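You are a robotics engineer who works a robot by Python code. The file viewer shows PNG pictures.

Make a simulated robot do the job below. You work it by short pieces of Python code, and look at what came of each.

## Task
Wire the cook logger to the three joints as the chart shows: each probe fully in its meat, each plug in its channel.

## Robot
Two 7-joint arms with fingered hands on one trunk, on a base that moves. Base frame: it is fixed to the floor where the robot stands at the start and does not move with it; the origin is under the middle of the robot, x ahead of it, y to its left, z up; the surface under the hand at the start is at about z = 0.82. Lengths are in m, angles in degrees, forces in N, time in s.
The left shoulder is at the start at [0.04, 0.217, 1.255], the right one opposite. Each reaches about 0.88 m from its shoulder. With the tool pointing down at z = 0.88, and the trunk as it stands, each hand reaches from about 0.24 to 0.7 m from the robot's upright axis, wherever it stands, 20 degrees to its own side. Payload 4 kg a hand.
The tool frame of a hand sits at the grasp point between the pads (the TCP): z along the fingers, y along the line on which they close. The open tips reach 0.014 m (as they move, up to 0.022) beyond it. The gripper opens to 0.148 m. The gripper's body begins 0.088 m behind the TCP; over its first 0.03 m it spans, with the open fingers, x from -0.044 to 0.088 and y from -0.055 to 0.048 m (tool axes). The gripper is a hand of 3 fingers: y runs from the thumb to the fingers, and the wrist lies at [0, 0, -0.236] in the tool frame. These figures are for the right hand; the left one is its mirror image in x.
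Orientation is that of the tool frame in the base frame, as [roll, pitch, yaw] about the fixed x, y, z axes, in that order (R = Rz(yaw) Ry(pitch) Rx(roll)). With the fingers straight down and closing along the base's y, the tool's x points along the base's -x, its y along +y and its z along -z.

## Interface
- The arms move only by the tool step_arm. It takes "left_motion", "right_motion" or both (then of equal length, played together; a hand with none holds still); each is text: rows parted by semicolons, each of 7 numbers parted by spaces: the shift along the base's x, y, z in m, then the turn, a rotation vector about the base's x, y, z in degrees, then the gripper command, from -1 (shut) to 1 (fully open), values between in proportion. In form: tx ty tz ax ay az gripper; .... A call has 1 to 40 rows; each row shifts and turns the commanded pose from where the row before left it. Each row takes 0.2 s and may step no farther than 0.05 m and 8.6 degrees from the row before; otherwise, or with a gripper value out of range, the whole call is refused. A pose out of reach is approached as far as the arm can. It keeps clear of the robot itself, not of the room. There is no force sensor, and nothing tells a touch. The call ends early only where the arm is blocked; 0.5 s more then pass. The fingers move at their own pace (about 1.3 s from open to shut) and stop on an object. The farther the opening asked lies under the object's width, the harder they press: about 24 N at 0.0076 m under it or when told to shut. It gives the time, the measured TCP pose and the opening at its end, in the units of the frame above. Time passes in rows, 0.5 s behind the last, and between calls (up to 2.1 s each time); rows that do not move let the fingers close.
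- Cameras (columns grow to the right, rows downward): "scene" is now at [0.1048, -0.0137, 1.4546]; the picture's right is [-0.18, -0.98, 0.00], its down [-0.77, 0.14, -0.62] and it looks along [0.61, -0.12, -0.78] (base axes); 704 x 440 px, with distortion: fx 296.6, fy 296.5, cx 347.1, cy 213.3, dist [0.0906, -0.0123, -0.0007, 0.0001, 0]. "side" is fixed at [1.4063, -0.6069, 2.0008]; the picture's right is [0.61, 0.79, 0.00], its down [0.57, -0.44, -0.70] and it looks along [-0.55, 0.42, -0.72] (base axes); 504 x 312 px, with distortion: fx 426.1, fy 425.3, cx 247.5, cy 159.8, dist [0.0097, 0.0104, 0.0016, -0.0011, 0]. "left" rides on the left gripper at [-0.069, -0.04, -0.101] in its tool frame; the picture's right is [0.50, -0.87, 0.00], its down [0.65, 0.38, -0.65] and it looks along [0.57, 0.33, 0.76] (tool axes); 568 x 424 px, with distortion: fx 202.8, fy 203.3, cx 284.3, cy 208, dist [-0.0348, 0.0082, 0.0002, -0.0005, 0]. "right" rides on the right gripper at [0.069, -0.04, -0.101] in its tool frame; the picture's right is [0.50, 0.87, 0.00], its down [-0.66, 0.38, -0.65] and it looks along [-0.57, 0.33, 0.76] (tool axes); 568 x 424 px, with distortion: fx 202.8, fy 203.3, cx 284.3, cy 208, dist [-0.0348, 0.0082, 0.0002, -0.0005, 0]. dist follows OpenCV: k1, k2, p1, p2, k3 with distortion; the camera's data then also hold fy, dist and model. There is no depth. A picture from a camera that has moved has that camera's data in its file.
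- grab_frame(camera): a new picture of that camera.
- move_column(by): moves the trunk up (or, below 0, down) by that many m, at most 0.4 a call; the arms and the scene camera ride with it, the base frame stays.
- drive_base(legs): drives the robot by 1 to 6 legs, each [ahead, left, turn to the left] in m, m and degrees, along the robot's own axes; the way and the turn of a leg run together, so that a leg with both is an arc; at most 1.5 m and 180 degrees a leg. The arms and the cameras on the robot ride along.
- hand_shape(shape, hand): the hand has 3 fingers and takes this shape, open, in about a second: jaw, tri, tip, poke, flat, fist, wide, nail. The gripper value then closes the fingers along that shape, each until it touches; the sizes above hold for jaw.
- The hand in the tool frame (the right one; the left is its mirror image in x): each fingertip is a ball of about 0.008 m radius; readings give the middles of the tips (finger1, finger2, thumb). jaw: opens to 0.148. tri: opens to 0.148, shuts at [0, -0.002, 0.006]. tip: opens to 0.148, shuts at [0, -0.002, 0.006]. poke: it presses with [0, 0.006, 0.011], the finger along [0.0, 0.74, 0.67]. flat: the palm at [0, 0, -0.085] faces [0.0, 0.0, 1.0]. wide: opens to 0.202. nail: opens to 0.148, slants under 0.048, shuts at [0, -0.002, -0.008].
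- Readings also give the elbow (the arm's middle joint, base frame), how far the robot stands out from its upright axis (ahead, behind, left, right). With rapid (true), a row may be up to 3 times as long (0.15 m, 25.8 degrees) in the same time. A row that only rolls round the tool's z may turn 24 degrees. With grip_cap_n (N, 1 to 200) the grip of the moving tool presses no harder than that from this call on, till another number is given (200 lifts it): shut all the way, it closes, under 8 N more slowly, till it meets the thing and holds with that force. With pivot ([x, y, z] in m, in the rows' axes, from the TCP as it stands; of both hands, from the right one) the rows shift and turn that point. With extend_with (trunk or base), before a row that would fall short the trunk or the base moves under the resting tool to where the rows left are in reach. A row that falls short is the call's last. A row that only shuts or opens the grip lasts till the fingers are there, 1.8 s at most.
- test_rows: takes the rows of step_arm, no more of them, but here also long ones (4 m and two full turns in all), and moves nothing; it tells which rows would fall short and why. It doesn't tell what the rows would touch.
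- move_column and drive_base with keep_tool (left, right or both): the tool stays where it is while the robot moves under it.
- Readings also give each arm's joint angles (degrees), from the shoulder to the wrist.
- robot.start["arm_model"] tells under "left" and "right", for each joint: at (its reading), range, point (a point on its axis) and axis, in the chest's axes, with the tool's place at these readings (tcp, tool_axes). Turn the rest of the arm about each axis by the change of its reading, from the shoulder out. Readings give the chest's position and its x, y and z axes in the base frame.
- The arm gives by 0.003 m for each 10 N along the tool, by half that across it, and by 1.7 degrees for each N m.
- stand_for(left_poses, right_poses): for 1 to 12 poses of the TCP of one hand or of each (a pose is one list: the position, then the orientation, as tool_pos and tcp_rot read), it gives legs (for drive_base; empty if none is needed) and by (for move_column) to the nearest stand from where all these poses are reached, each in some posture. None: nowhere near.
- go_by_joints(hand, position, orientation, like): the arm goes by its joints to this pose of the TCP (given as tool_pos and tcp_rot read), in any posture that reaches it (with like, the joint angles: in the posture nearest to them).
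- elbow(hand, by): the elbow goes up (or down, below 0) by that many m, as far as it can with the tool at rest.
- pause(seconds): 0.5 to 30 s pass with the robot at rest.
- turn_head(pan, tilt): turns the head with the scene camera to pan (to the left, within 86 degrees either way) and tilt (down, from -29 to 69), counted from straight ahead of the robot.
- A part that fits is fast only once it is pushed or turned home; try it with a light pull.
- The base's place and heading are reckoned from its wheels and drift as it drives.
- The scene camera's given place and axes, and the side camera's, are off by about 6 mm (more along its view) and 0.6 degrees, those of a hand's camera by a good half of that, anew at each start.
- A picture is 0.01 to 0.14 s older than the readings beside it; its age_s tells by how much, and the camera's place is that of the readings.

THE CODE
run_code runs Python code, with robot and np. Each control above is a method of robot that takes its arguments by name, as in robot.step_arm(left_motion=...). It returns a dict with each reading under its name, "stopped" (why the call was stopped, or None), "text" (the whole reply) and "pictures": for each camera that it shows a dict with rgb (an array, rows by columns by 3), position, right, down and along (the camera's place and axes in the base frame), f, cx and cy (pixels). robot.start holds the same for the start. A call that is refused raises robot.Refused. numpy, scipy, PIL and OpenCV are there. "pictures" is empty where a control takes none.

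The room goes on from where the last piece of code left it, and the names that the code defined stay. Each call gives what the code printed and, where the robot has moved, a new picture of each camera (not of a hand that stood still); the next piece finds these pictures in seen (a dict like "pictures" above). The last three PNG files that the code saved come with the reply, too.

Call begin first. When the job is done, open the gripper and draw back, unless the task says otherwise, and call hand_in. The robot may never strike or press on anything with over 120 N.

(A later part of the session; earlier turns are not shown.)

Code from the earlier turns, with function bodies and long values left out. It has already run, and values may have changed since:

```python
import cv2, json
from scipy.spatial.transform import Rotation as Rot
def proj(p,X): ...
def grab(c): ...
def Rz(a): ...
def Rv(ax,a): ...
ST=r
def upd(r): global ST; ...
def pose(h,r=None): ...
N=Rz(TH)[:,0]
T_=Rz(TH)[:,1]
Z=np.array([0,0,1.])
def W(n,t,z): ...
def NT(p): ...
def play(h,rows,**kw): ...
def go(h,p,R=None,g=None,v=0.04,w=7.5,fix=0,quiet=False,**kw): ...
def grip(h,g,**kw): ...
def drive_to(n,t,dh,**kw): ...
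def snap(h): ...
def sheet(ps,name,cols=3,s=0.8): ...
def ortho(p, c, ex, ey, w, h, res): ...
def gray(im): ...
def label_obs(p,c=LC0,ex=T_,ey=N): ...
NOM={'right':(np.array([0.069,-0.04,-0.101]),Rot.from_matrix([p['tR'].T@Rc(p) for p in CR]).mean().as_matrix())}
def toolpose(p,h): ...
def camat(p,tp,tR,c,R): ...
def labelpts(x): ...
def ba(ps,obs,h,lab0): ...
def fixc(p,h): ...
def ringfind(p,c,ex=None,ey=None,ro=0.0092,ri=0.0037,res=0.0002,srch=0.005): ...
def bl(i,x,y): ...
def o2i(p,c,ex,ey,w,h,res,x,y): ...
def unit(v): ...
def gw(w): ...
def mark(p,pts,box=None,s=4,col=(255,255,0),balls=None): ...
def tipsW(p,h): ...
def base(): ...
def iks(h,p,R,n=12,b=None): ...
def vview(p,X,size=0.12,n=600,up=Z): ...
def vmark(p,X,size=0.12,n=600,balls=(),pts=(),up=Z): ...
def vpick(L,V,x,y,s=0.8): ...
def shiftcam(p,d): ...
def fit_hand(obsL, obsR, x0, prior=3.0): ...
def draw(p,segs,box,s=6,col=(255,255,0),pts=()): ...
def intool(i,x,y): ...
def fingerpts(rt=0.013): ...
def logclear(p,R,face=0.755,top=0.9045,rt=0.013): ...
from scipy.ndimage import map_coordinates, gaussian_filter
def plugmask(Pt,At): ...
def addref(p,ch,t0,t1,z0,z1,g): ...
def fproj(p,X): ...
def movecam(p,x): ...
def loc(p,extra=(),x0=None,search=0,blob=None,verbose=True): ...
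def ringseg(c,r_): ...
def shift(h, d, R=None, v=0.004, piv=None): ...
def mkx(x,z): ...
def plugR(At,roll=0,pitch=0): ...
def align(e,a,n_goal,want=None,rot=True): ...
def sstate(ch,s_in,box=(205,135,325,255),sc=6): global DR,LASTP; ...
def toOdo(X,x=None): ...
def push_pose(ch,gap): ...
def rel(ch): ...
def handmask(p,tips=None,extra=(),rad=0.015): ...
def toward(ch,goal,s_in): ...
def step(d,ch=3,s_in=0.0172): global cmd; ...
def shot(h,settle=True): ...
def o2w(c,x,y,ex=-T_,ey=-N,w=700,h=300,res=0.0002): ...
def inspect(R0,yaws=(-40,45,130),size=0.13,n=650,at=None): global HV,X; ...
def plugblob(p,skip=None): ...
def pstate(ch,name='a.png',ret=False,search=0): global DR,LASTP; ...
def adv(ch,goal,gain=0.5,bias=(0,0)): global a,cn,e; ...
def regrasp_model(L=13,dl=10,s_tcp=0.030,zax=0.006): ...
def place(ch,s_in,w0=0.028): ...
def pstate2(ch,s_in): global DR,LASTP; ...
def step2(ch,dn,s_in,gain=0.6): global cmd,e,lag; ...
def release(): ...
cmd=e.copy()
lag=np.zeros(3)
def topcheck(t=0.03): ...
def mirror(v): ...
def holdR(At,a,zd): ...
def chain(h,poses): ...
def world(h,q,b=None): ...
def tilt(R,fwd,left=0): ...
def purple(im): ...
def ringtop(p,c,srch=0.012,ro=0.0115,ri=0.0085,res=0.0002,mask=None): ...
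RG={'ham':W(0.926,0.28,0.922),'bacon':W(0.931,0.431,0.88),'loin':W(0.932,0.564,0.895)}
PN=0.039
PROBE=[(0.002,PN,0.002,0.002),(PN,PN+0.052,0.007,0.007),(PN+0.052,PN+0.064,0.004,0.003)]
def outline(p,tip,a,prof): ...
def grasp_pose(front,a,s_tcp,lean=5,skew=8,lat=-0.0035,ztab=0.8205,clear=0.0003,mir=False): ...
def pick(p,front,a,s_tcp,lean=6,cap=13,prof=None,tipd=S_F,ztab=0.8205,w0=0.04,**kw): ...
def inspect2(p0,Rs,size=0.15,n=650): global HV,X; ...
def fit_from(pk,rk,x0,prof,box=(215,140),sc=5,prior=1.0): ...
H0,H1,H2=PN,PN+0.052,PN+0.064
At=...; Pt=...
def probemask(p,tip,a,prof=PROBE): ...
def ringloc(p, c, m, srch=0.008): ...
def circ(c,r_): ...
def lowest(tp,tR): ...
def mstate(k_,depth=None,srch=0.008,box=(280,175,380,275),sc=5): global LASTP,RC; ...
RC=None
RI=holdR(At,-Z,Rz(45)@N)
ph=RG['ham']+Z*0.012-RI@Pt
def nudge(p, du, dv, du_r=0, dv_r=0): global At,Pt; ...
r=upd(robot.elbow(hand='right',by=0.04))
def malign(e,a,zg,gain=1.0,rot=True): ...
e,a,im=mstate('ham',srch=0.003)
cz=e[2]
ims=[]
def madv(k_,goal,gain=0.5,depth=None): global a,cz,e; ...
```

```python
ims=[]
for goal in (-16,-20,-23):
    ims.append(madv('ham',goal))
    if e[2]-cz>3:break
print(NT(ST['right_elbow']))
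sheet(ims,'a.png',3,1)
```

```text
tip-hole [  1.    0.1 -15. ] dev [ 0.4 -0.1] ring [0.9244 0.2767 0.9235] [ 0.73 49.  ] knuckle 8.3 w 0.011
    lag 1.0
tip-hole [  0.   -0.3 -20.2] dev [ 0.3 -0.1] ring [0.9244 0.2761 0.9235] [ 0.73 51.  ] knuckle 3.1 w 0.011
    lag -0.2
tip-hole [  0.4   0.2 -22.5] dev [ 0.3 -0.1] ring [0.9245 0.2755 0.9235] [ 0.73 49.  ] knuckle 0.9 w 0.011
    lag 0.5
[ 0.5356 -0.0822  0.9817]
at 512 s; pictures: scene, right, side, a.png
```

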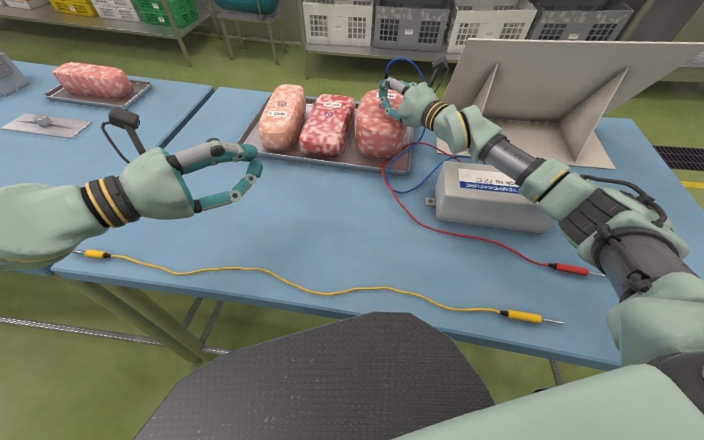

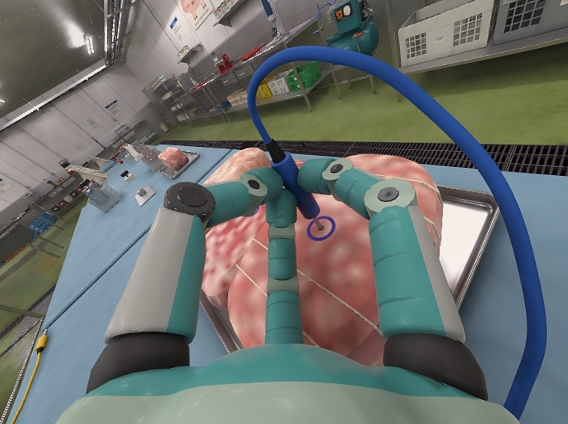

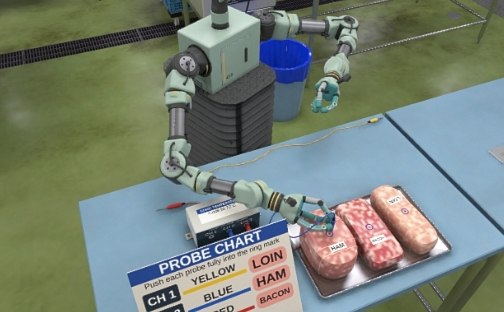

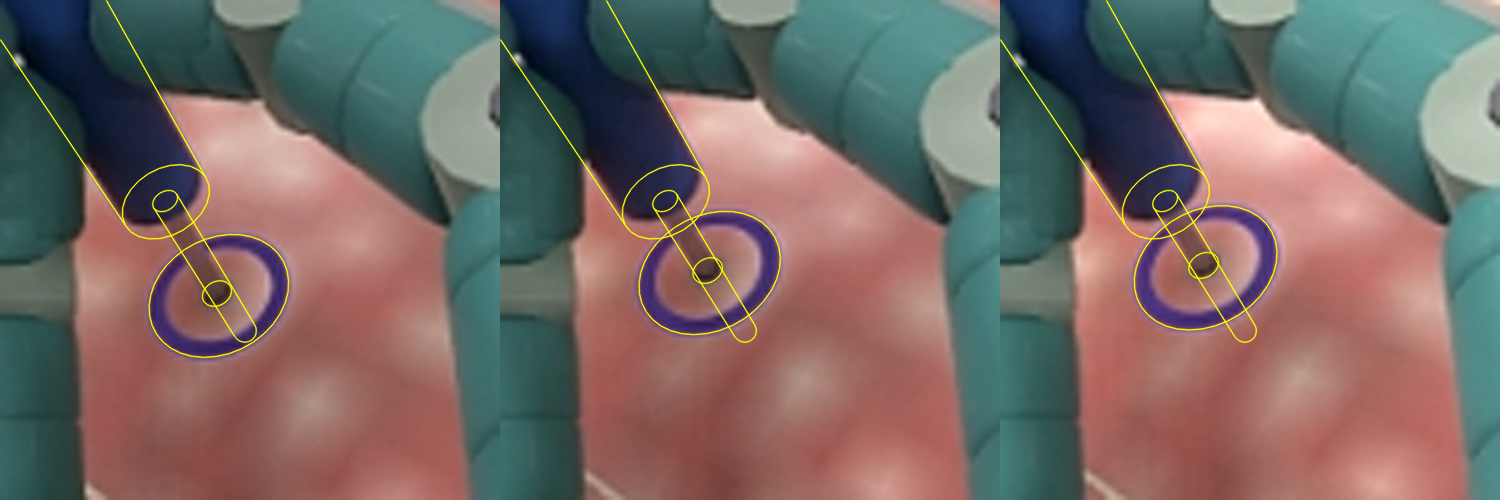

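```python
def mrelease():
    grip('right',gw(0.022));z=pose('right')[1][:,2]
    play('right',[np.r_[Z*0.002-0.001*z,0,0,0,gw(0.028)],np.r_[Z*0.002-0.004*z,0,0,0,gw(0.034)],np.r_[Z*0.002-0.009*z,0,0,0,gw(0.04)]])
def probe_model(L=22,dl=0,s_tcp=0.038,lat=-0.0052,mir=True,zax=0.006):
    L,dl=np.radians([L,dl]);A=np.array([-np.cos(L)*np.cos(dl),-np.cos(L)*np.sin(dl),np.sin(L)]);P_=np.array([-np.sin(dl),np.cos(dl),0])*lat+[0,0,zax]+A*(s_tcp+PN)
    return (mirror(P_),mirror(A)) if mir else (P_,A)
mrelease()
e,a,im=mstate('ham',0.020,srch=0.003,box=(250,125,380,255),sc=5);ims=im
Pt,At=probe_model()
RI=holdR(At,-Z,Rz(45)@N);pg=RC-Z*0.020-RI@Pt
print('clear at seat',lowest(RC-Z*PN-RI@Pt,RI)-RC[2])
t=chain('right',[(pg-RI[:,2]*0.02,RI),(pg,RI),(pg-Z*0.025,RI)])
if t.startswith('every'):
    go('right',pg-RI[:,2]*0.018,RI,g=gw(0.034),v=0.008,w=3)
    e,a,im=mstate('ham',0.020,srch=0.003,box=(250,125,380,255),sc=5);ims+=im
sheet(ims,'a.png',2,1)
```

```text
right jaw w 0.0211 [[0.0167, 0.0106, 0.0066], [-0.0166, 0.0092, 0.0055], [0.0006, -0.0186, 0.0058]]
tip-hole [ -8.6  -7.8 -15.3] dev [ 0.1 -0.2] ring [0.9244 0.2761 0.9235] [ 0.68 52.  ] knuckle 8.3 w 0.0433
clear at seat 0.0077238519995447286
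[1, 2, 3] every row is in reach
right at NT [0.9029 0.2628 0.9874] err mm [2.1 1.2 2.1] deg [-0.3  0.2 -0.2] w 0.0348 q [66.8, 51.0, -63.0, 83.6, -129.3, 33.9, -22.2]
tip-hole [-13.3 -13.1 -15.2] dev [0.1 0.4] ring [0.924  0.2768 0.9235] [ 0.74 25.  ] knuckle 31.3 w 0.0348
at 517 s; pictures: scene, right, side, a.png
```

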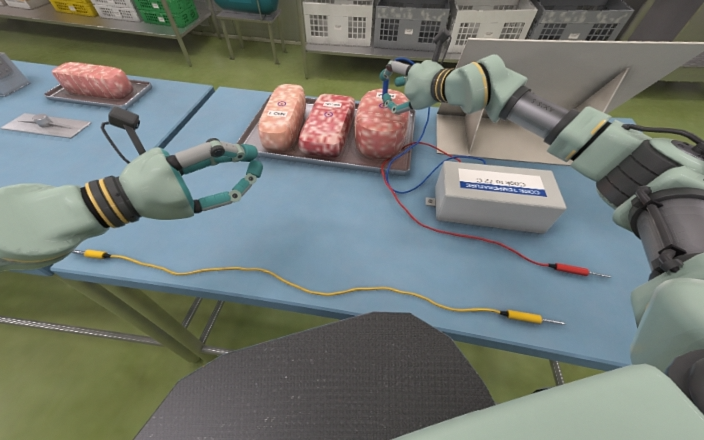

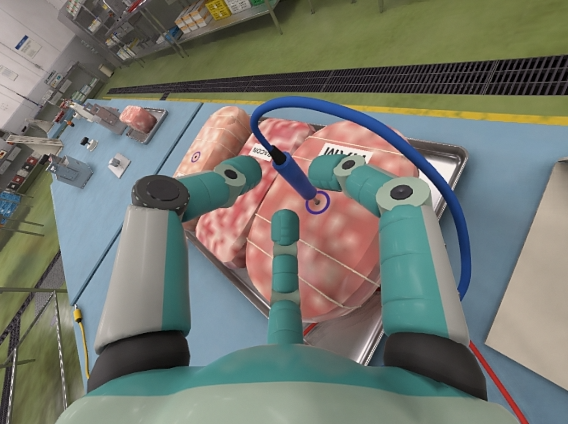

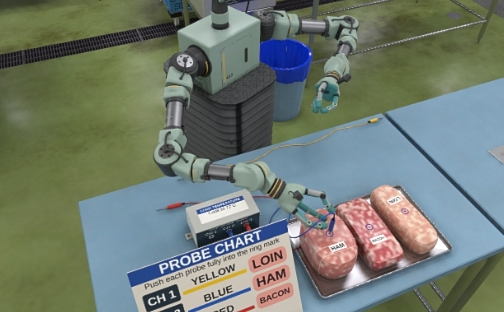

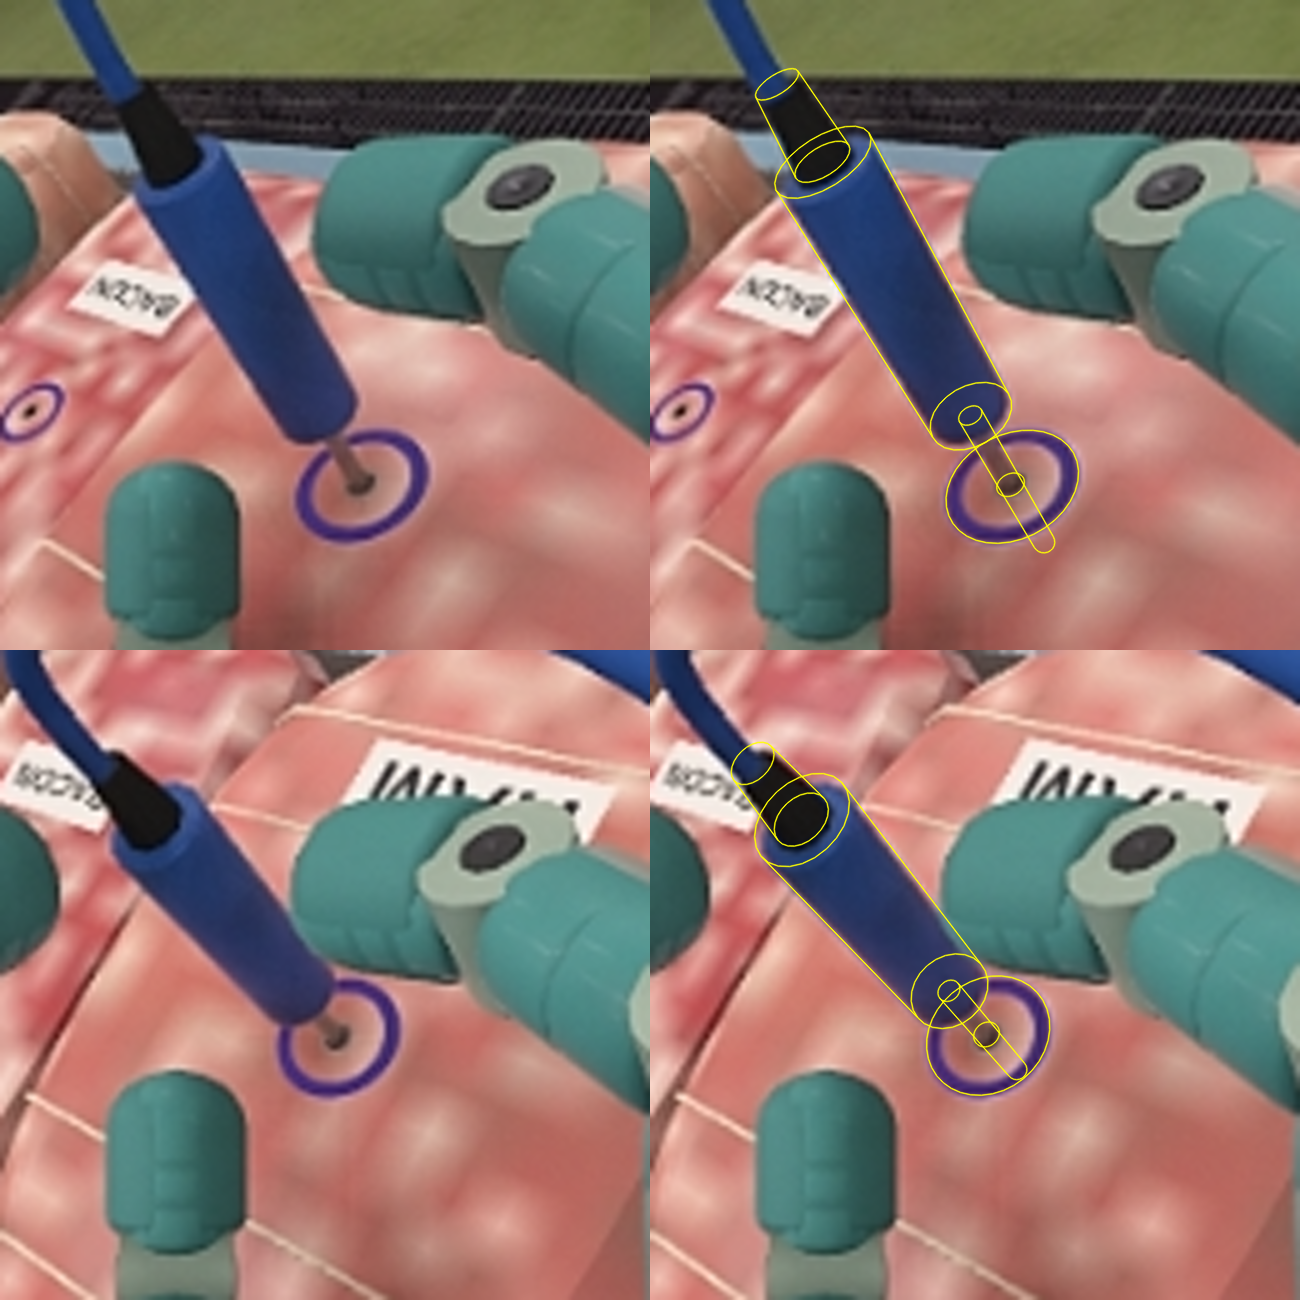

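```python
PN=0.040;PROBE=[(0.002,PN,0.002,0.002),(PN,PN+0.050,0.0066,0.0066),(PN+0.050,PN+0.062,0.004,0.003)];H0,H1,H2=PN,PN+0.05,PN+0.062
Pt,At=probe_model(22,0,0.037)
BM=(250,140,370,260)
def mplace(k_,dep):
    global e,a
    e,a,im=mstate(k_,dep,srch=0.002,box=BM,sc=4)
    shift('right',-(e+[0,0,dep*1000])*1e-3,v=0.004)
    e,a,im=mstate(k_,dep,srch=0.002,box=BM,sc=4);return im[1]
def mstep(k_,dz,dep,gain=0.6):
    global cmd,lag,e
    d_=np.array([gain*lag[0],gain*lag[1],dz]);shift('right',d_*1e-3,v=0.0015);cmd=cmd+d_
    e,a,im=mstate(k_,dep,srch=0.001,box=BM,sc=4);lag=e-cmd;print('     lag',lag.round(1),ST['right_fingertips']);return im[1]
ims=[mplace('ham',0.0215)];cmd=e.copy();lag=np.zeros(3)
grip('right',-1,grip_cap_n=20)
ims.append(mstep('ham',0,0.0215))
for k in range(4):
    ims.append(mstep('ham',-4,min(PN,(-cmd[2]+3)*1e-3)))
    if lag[2]>3.5:break
sheet(ims,'a.png',3,1)
```

```text
tip-hole [-13.2 -12.8 -15.2] dev [0.1 0.4] ring [0.9238 0.2766 0.9235] [ 0.74 28.  ] knuckle 31.3 w 0.0348
tip-hole [ -1.   -0.2 -19.9] dev [-0.1  0.4] ring [0.9248 0.2768 0.9235] [ 0.79 38.  ] knuckle 26.7 w 0.0348
right jaw w 0.0169 [[0.0148, 0.0091, 0.0057], [-0.0056, -0.0008, 0.0013], [0.0, -0.0119, 0.0034]]
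tip-hole [ -1.1   0.  -20.4] dev [-0.1  0.3] ring [0.9242 0.2767 0.9235] [ 0.77 34.  ] knuckle 26.3 w 0.0169
     lag [-0.1  0.2 -0.5] [[0.0149, 0.0082, 0.0065], [-0.0059, 0.0002, 0.0017], [0.0001, -0.0133, 0.0046]]
tip-hole [ -0.    0.6 -23.4] dev [0.1 0.4] ring [0.9242 0.2758 0.9235] [ 0.78 33.  ] knuckle 23.1 w 0.0169
     lag [1.  0.7 0.5] [[0.0149, 0.0082, 0.0065], [-0.0072, -0.0012, 0.0003], [-0.0006, -0.0118, 0.0029]]
tip-hole [  0.1   0.5 -23.8] dev [0.3 0.5] ring [0.9253 0.2772 0.9235] [ 0.79 29.  ] knuckle 22.5 w 0.0168
     lag [0.5 0.2 4.1] [[0.016, 0.0069, 0.006], [-0.0072, -0.0012, 0.0003], [-0.0006, -0.0118, 0.0029]]
at 524 s; pictures: scene, right, side, a.png
```

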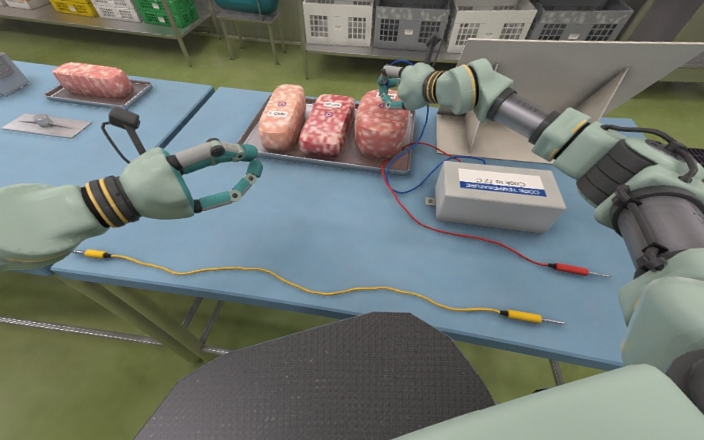

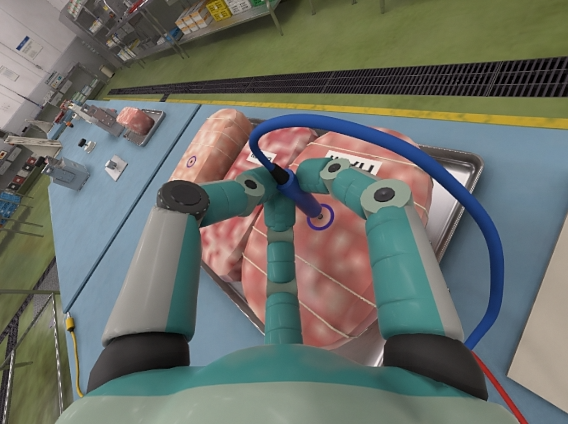

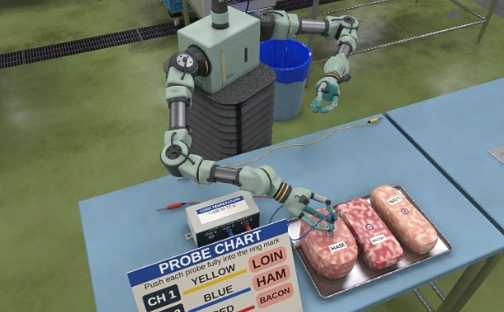

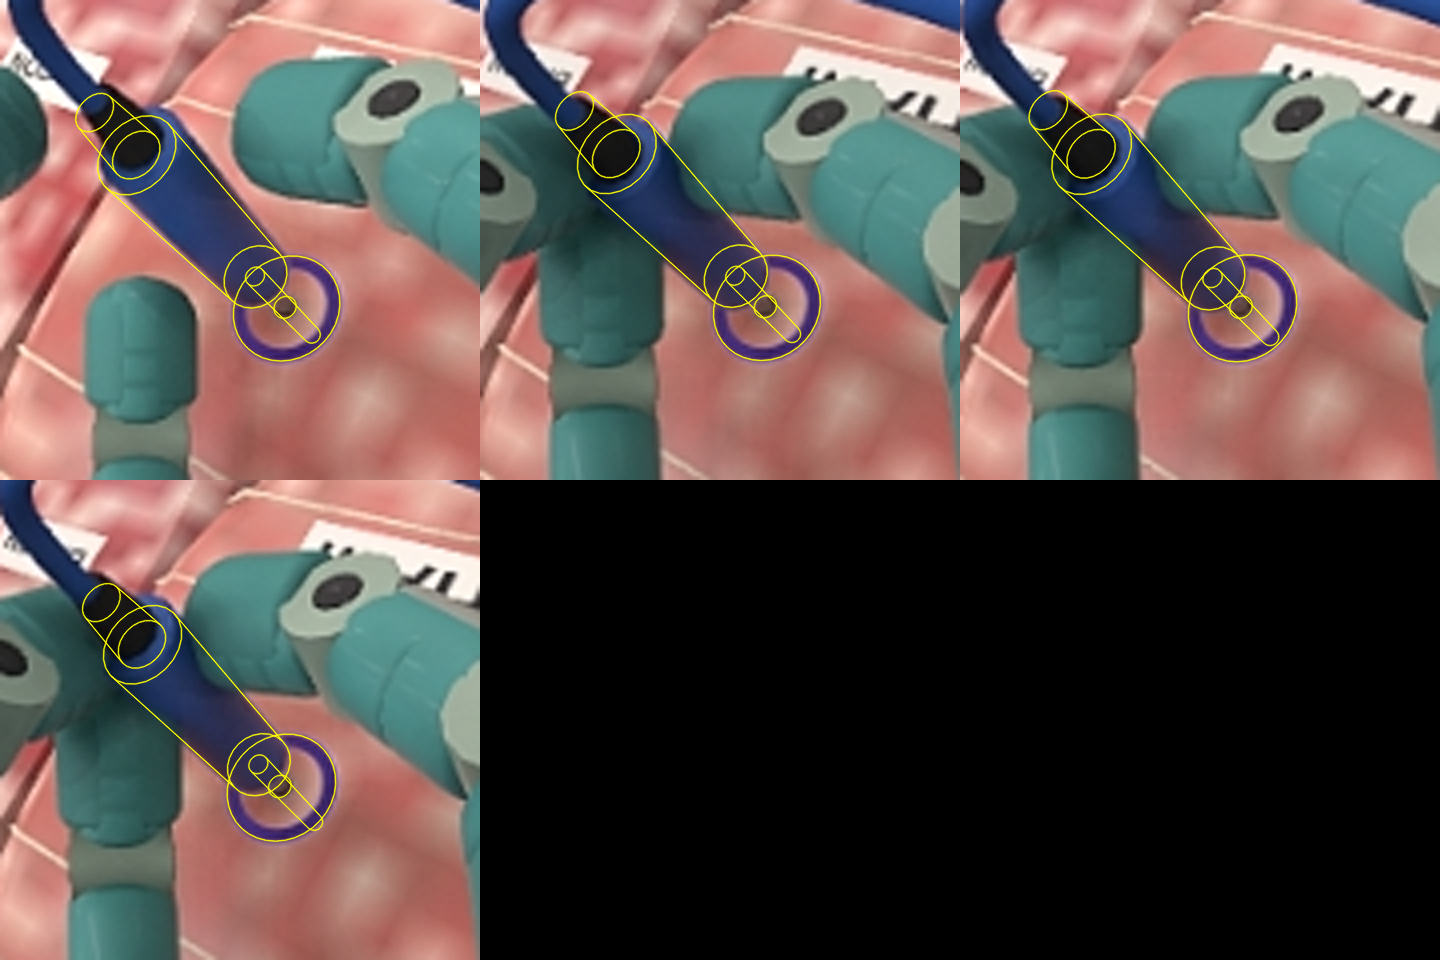

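```python
ims=[]
for k in range(6):
    ims.append(mstep('ham',-2,min(PN,(-e[2]+1)*1e-3),0.5))
    if lag[2]>6.5:break
sheet(ims,'a.png',3,1)
```

```text
tip-hole [  0.5   1.4 -25.6] dev [0.4 0.5] ring [0.9246 0.2768 0.9235] [ 0.8 38. ] knuckle 20.5 w 0.0166
     lag [0.7 1.  4.3] [[0.016, 0.0069, 0.006], [-0.0072, -0.0012, 0.0003], [-0.0005, -0.0118, 0.0031]]
tip-hole [  0.6   1.2 -29. ] dev [0.1 0.5] ring [0.9239 0.2762 0.9235] [ 0.79 36.  ] knuckle 17.4 w 0.0162
     lag [0.4 0.2 2.9] [[0.016, 0.0069, 0.006], [-0.0072, -0.0012, 0.0003], [-0.0005, -0.0118, 0.0031]]
tip-hole [  0.7   1.  -31.7] dev [0.2 0.5] ring [0.925  0.2775 0.9235] [ 0.79 26.  ] knuckle 14.7 w 0.0168
     lag [ 0.3 -0.1  2.2] [[0.016, 0.0069, 0.006], [-0.0072, -0.0012, 0.0003], [-0.0005, -0.0118, 0.0031]]
tip-hole [  0.6   0.7 -32.8] dev [0.2 0.5] ring [0.9243 0.2771 0.9235] [ 0.79 28.  ] knuckle 13.6 w 0.0168
     lag [ 0.1 -0.3  3.1] [[0.016, 0.0069, 0.006], [-0.0072, -0.0012, 0.0003], [-0.0005, -0.0118, 0.0031]]
tip-hole [  0.6   0.9 -35.4] dev [0.2 0.4] ring [0.9241 0.2764 0.9235] [ 0.79 27.  ] knuckle 11.0 w 0.0168
     lag [-0.   0.   2.5] [[0.016, 0.0069, 0.006], [-0.0072, -0.0012, 0.0003], [-0.0005, -0.0118, 0.0031]]
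tip-hole [  0.6   1.2 -38.2] dev [0.2 0.4] ring [0.9244 0.2767 0.9235] [ 0.74 21.  ] knuckle 8.2 w 0.0168
     lag [0.  0.3 1.7] [[0.016, 0.0069, 0.006], [-0.0072, -0.0012, 0.0003], [-0.0005, -0.0118, 0.0031]]
at 530 s; pictures: scene, right, side, a.png
```

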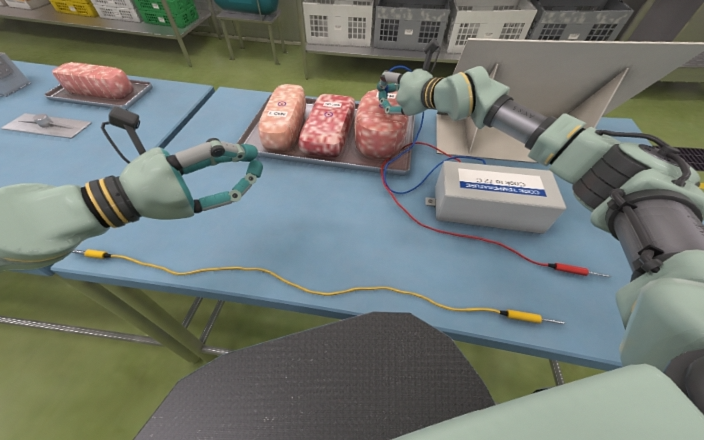

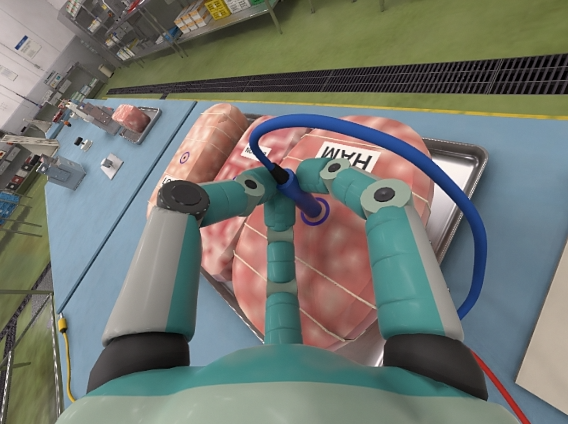

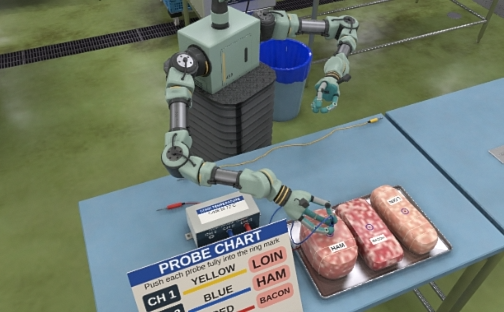

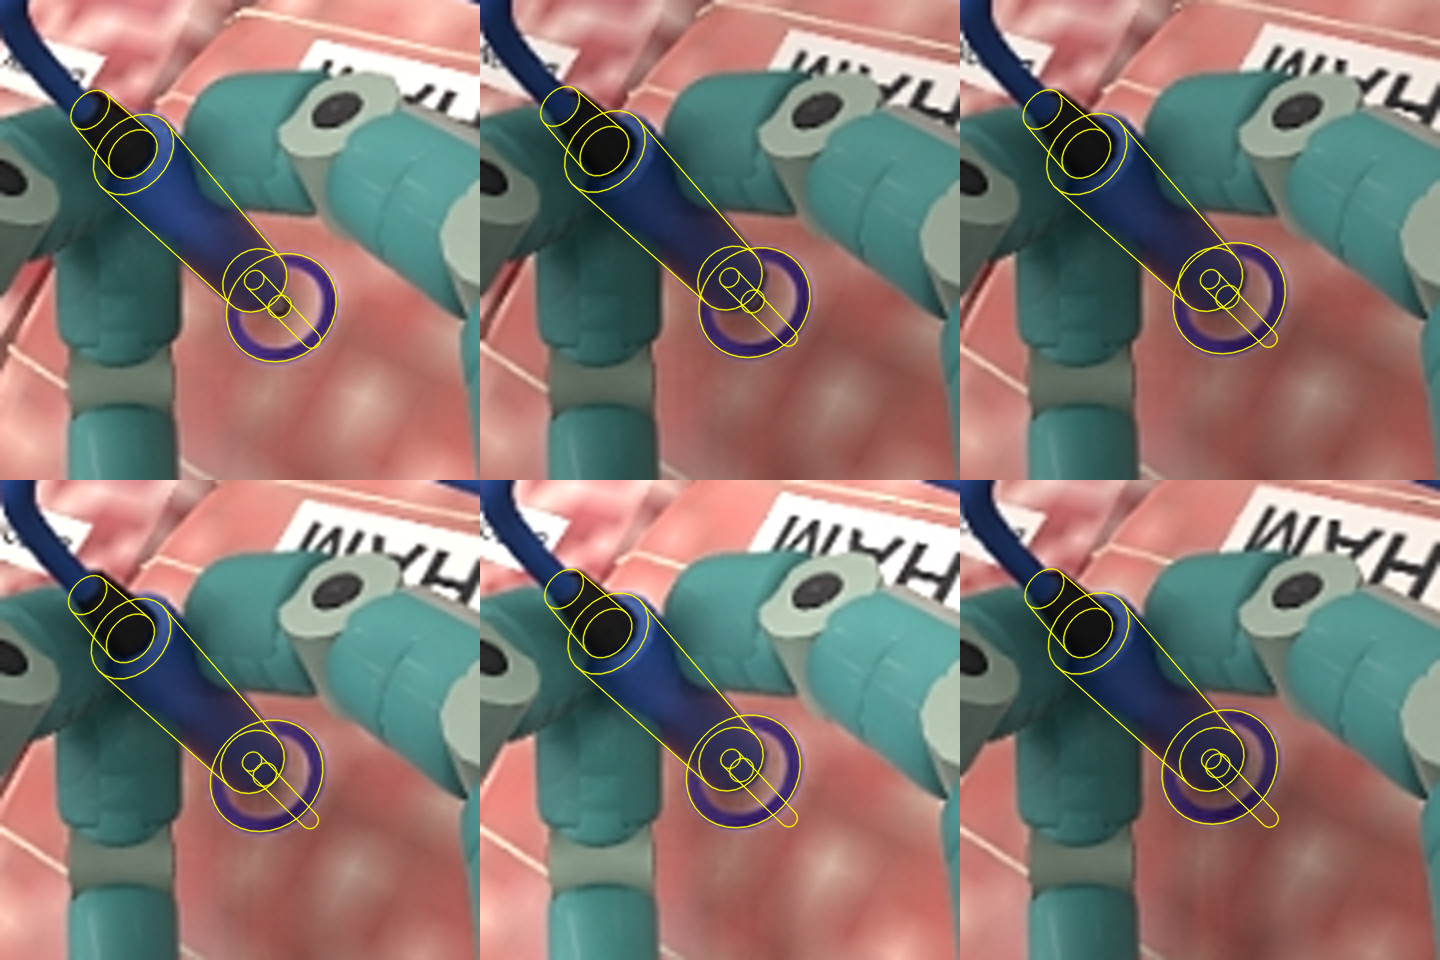

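```python
ims=[]
for k in range(5):
    ims.append(mstep('ham',-1.7,PN,0.4))
    if lag[2]>5:break
ims.append(mstep('ham',lag[2],PN,0))
mrelease()
ims.append(mstate('ham',PN,srch=0.002,box=BM,sc=4)[2][1])
sheet(ims,'a.png',3,1)
```

```text
tip-hole [  1.2   2.4 -39.1] dev [0.2 0.4] ring [0.9244 0.2759 0.9235] [ 0.62 20.  ] knuckle 7.2 w 0.0168
     lag [0.6 1.4 2.5] [[0.016, 0.0069, 0.006], [-0.0072, -0.0012, 0.0003], [-0.0005, -0.0118, 0.0031]]
tip-hole [  1.1   2.3 -40.2] dev [0.3 0.4] ring [0.9246 0.2753 0.9235] [ 0.37 12.  ] knuckle 6.1 w 0.0168
     lag [0.2 0.7 3.2] [[0.016, 0.0069, 0.006], [-0.0072, -0.0012, 0.0003], [-0.0005, -0.0118, 0.0031]]
tip-hole [  0.3   2.1 -40.1] dev [0.3 0.5] ring [0.9262 0.2763 0.9235] [0.17 6.  ] knuckle 6.1 w 0.0168
     lag [-0.6  0.2  5. ] [[0.016, 0.0069, 0.006], [-0.0072, -0.0012, 0.0003], [-0.0005, -0.0118, 0.0031]]
tip-hole [  1.6   2.1 -40.8] dev [0.4 0.6] ring [0.9248 0.2768 0.9235] [ 0.58 19.  ] knuckle 5.2 w 0.0168
     lag [0.9 0.2 5.9] [[0.016, 0.0069, 0.006], [-0.0072, -0.0012, 0.0003], [-0.0005, -0.0118, 0.0031]]
tip-hole [  1.    1.6 -40.3] dev [0.1 0.3] ring [0.9244 0.2761 0.9235] [ 0.58 21.  ] knuckle 6.2 w 0.0169
     lag [ 0.3 -0.3  0.5] [[0.016, 0.0069, 0.006], [-0.0072, -0.0012, 0.0003], [0.0002, -0.0115, 0.0029]]
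right jaw w 0.0209 [[0.0184, 0.008, 0.006], [-0.0082, 0.0004, 0.0021], [-0.0001, -0.0149, 0.0036]]
tip-hole [ -8.4  -6.5 -29.6] dev [0.1 0.3] ring [0.9248 0.2754 0.9235] [ 0.23 11.  ] knuckle 17.0 w 0.0379
at 539 s; pictures: scene, right, side, a.png
```

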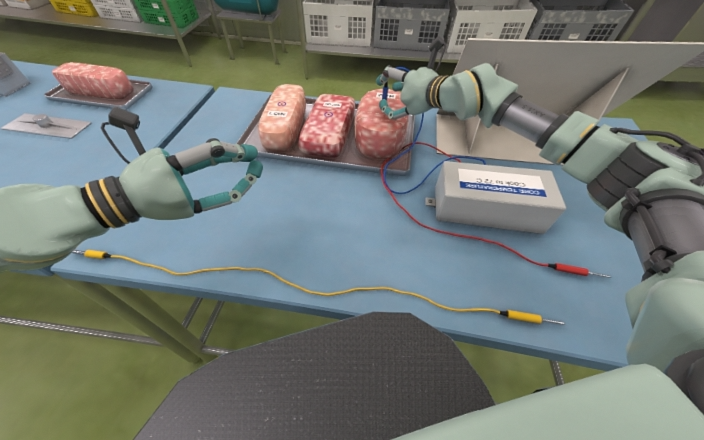

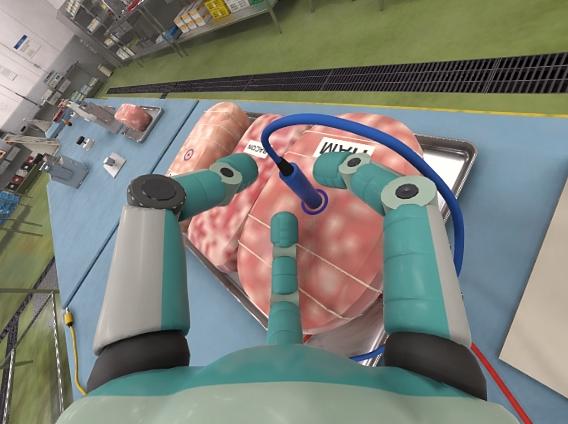

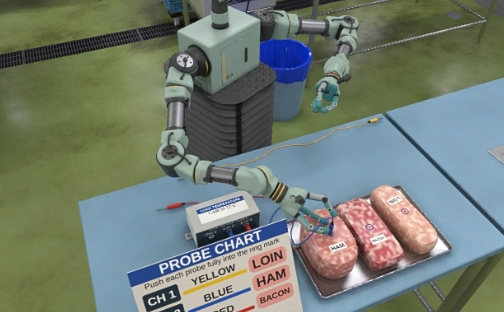

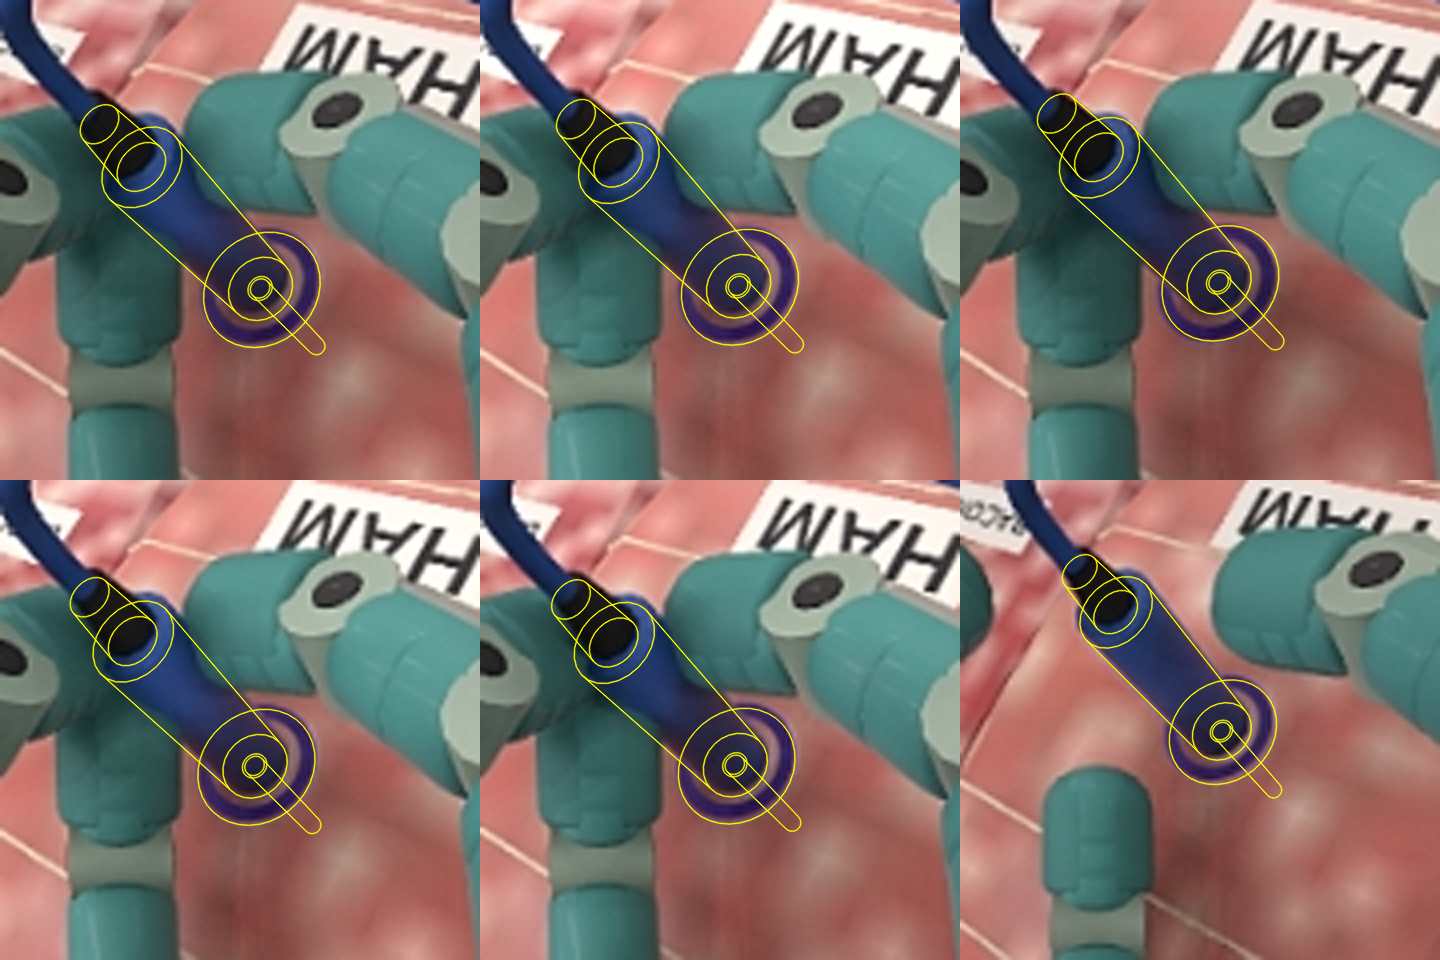

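```python
z=pose('right')[1][:,2];shift('right',NT(-0.04*z),v=0.01)
def lowR(h,zdir,roll=0):
    cd=np.array([-0.866 if h=='left' else 0.866,-0.5,0]);return Rv(zdir,roll)@mkx(zdir,-Z)@mkx([0,0,1],cd).T
zd2=unit(N-T_-0.1*Z)
for roll in (0,40,-40):
    R=lowR('left',zd2,roll);pc=W(0.76,0.44,0.94)-R@NOM['left'][0];print(roll,NT(pc),end=' ');chain('left',[(pc-0.1*zd2,R),(pc,R)])
print(ST['left_joint angles'])
```

```text
0 [0.8351 0.3647 1.0124] [6, 7] every row is in reach
40 [0.798  0.3294 0.9937] [4, 5] every row is in reach
-40 [0.8705 0.4019 0.9939] [8, 9] left hand would fall short: row 9 (row 9: the arm is stretched; short by 0.066 m and 0.0 degrees; no clear posture reaches the last pose from here; it does with the base 0.1 m ahead and 0.0 to the left; with extend_with the robot looks for a place from which the rows are in reach)
[77.6, 56.1, -88.6, 125.2, -46.6, 0.6, -71.4]
at 540 s; pictures: scene, right, side
```

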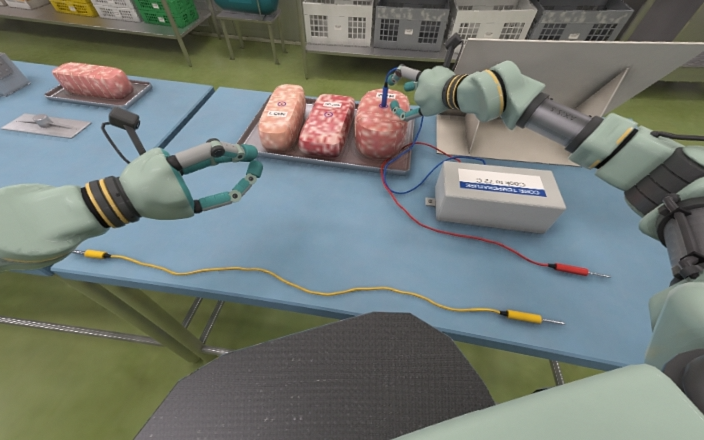

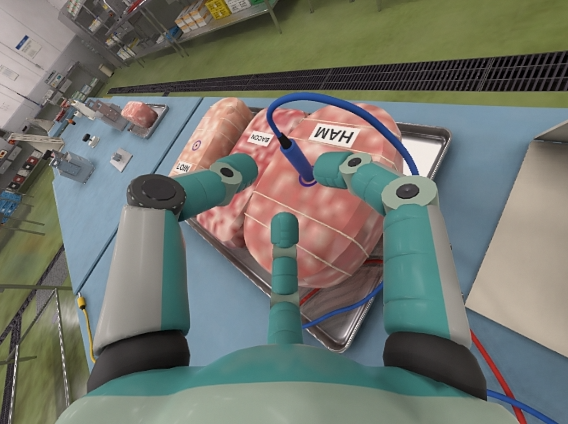

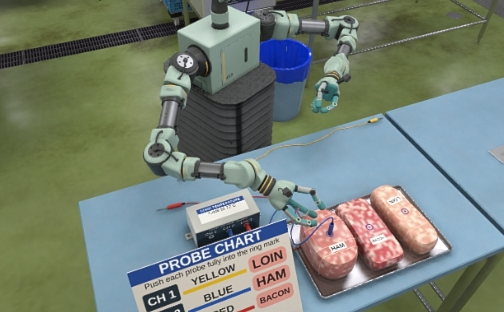

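```python
print({k:v for k,v in ST.items() if k not in('text','pictures')})
print(NT(pose('right')[0]),NT(pose('left')[0]), zd2, BM)
```

```text
{'stopped': None, 'clock': 540.0, 'left_tool_pos': [0.615, 0.3096, 1.0534], 'left_tcp_rot': [-94.0, 16.7, -150.4], 'left_width': 0.0069, 'left_shape': 'jaw', 'left_fingertips': [[-0.0092, 0.0058, 0.006], [0.0109, 0.0052, 0.006], [0.0001, -0.0106, 0.0066]], 'left_joint angles': [77.6, 56.1, -88.6, 125.2, -46.6, 0.6, -71.4], 'left_elbow': [0.321, 0.7331, 1.0928], 'right_tool_pos': [0.9144, 0.0113, 0.9885], 'right_tcp_rot': [-114.7, -27.4, -47.2], 'right_width': 0.0389, 'right_shape': 'jaw', 'right_fingertips': [[0.0247, 0.014, 0.0058], [-0.024, 0.0137, 0.0061], [0.0001, -0.0274, 0.006]], 'right_joint angles': [64.5, 55.8, -62.2, 90.4, -132.3, 34.3, -17.7], 'right_elbow': [0.4911, -0.2583, 1.0553], "right joints allow a turn about the tool's z of": [250.0, -220.0], 'trunk travel left (down, up)': [-0.311, 0.194], 'robot x, y, heading': [0.1516, 0.1894, 10.3], 'stands out': [0.743, 0.276, 0.567, 0.58], 'chest position': [0.1602, 0.1906, 1.1405], 'chest axes': [[0.9834, 0.1816, -0.0041], [-0.1816, 0.9834, 0.0004], [0.0041, 0.0003, 1.0]], 'head pan, tilt': [-15.0, 50.1]}
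[0.8824 0.2399 0.9885] [0.5179 0.4537 1.0534] [ 0.5063 -0.8595 -0.0705] (250, 140, 370, 260)
at 540 s; pictures: none, as the robot has not moved
```

```python
p0,R0=pose('right');print(NT(R0[:,2]))
go('right',p0-R0[:,2]*0.08,R0,v=0.02)
p=shot('right');sc_=grab('scene')
sheet([p],'a.png',1,2)
```

```text
[ 0.6526  0.6606 -0.371 ]
right at NT [0.8296 0.1901 1.0191] err mm [ 0.6 -3.  -0.9] deg [0. 0. 0.] w 0.0389 q [61.5, 67.5, -58.5, 105.3, -133.7, 37.2, -12.5]
at 542 s; pictures: scene, right, side, a.png
```

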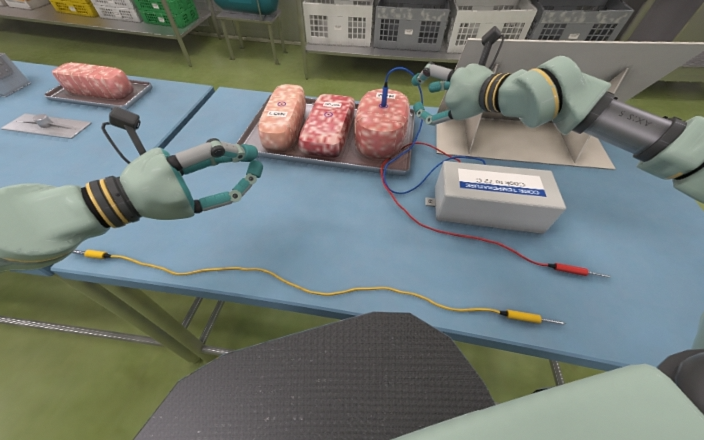

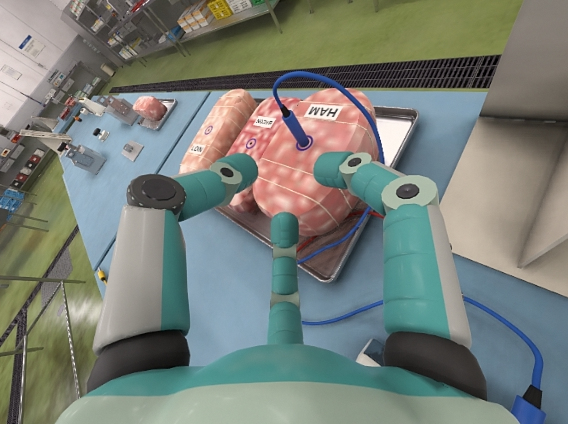

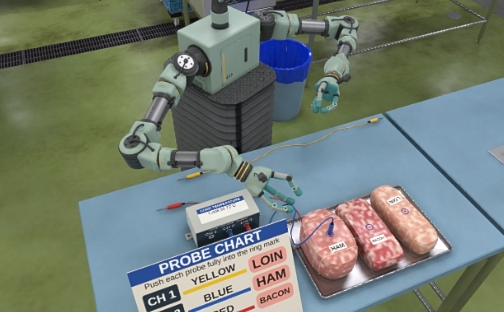

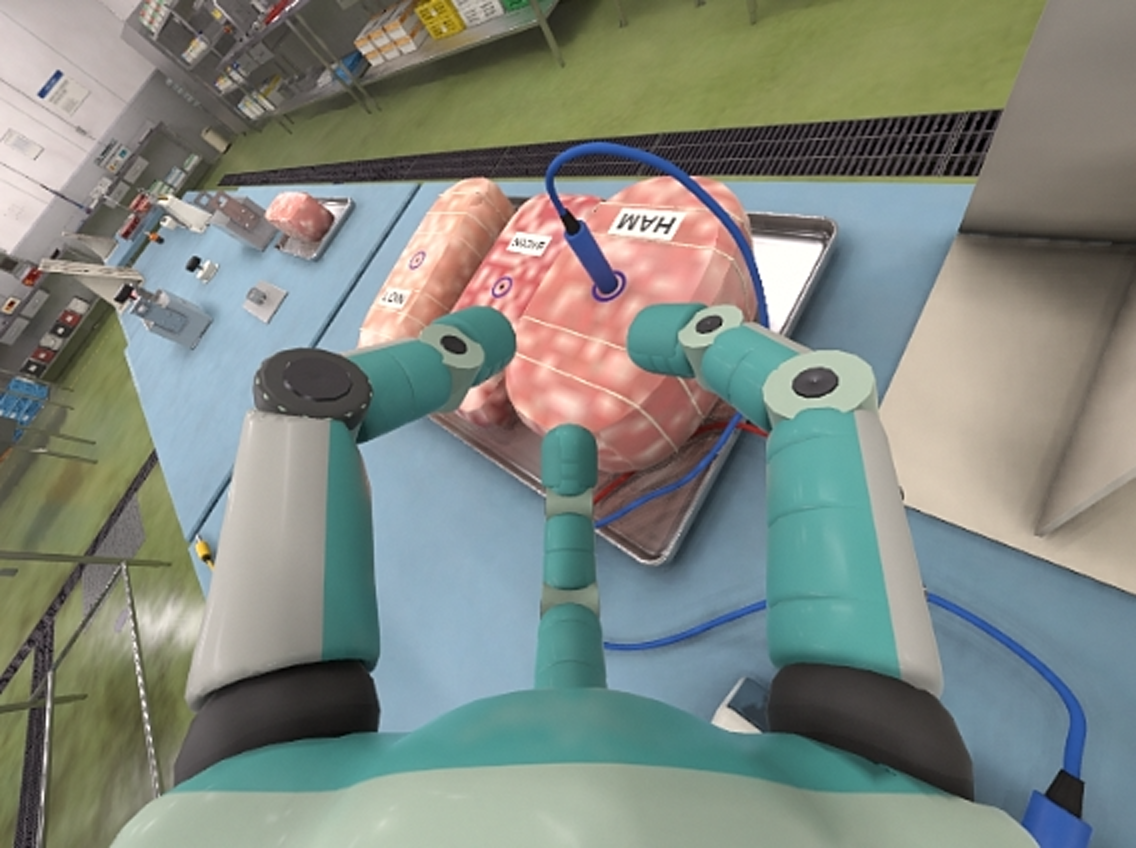

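```python
p0,R0=pose('right')
go('right',W(0.74,0.08,1.06),R0,v=0.03)
R=lowR('left',zd2,0);pc=W(0.76,0.44,0.94)-R@NOM['left'][0];print(NT(pc))
chain('left',[(pc-0.1*zd2+Z*0.03,R),(pc,R)])
go('left',pc-0.1*zd2+Z*0.03,R,g=-0.9,v=0.03,w=6)
go('left',pc,R,v=0.02)
p=shot('left');im,V=vmark(p,RG['ham']+Z*0.02,0.12,700,pts=[RG['ham'],RG['ham']+Z*0.05])
sheet([im,cv2.resize(p['rgb'],(938,700))[:,119:819]],'a.png',2,1);print(NT(p['position']))
```

```text
right at NT [0.7432 0.0793 1.0578] err mm [-3.2  0.7  2.2] deg [0. 0. 0.] w 0.0389 q [55.7, 93.3, -55.9, 121.3, -116.0, 25.5, -13.6]
[0.8351 0.3647 1.0124]
[6, 8] every row is in reach
left at NT [0.7652 0.4347 1.05  ] err mm [-0.6  0.5 -0.5] deg [0.2 0.  0.1] w 0.0069 q [87.9, 19.5, -101.2, 65.3, 11.9, 29.7, 3.0]
left at NT [0.833  0.3658 1.0119] err mm [ 2.1 -1.1  0.5] deg [ 0.2 -0.1 -0.1] w 0.0069 q [83.5, -0.3, -102.3, 36.7, 8.3, 38.8, 2.9]
[0.7556 0.4421 0.9371]
at 552 s; pictures: scene, right, left, side, a.png
```

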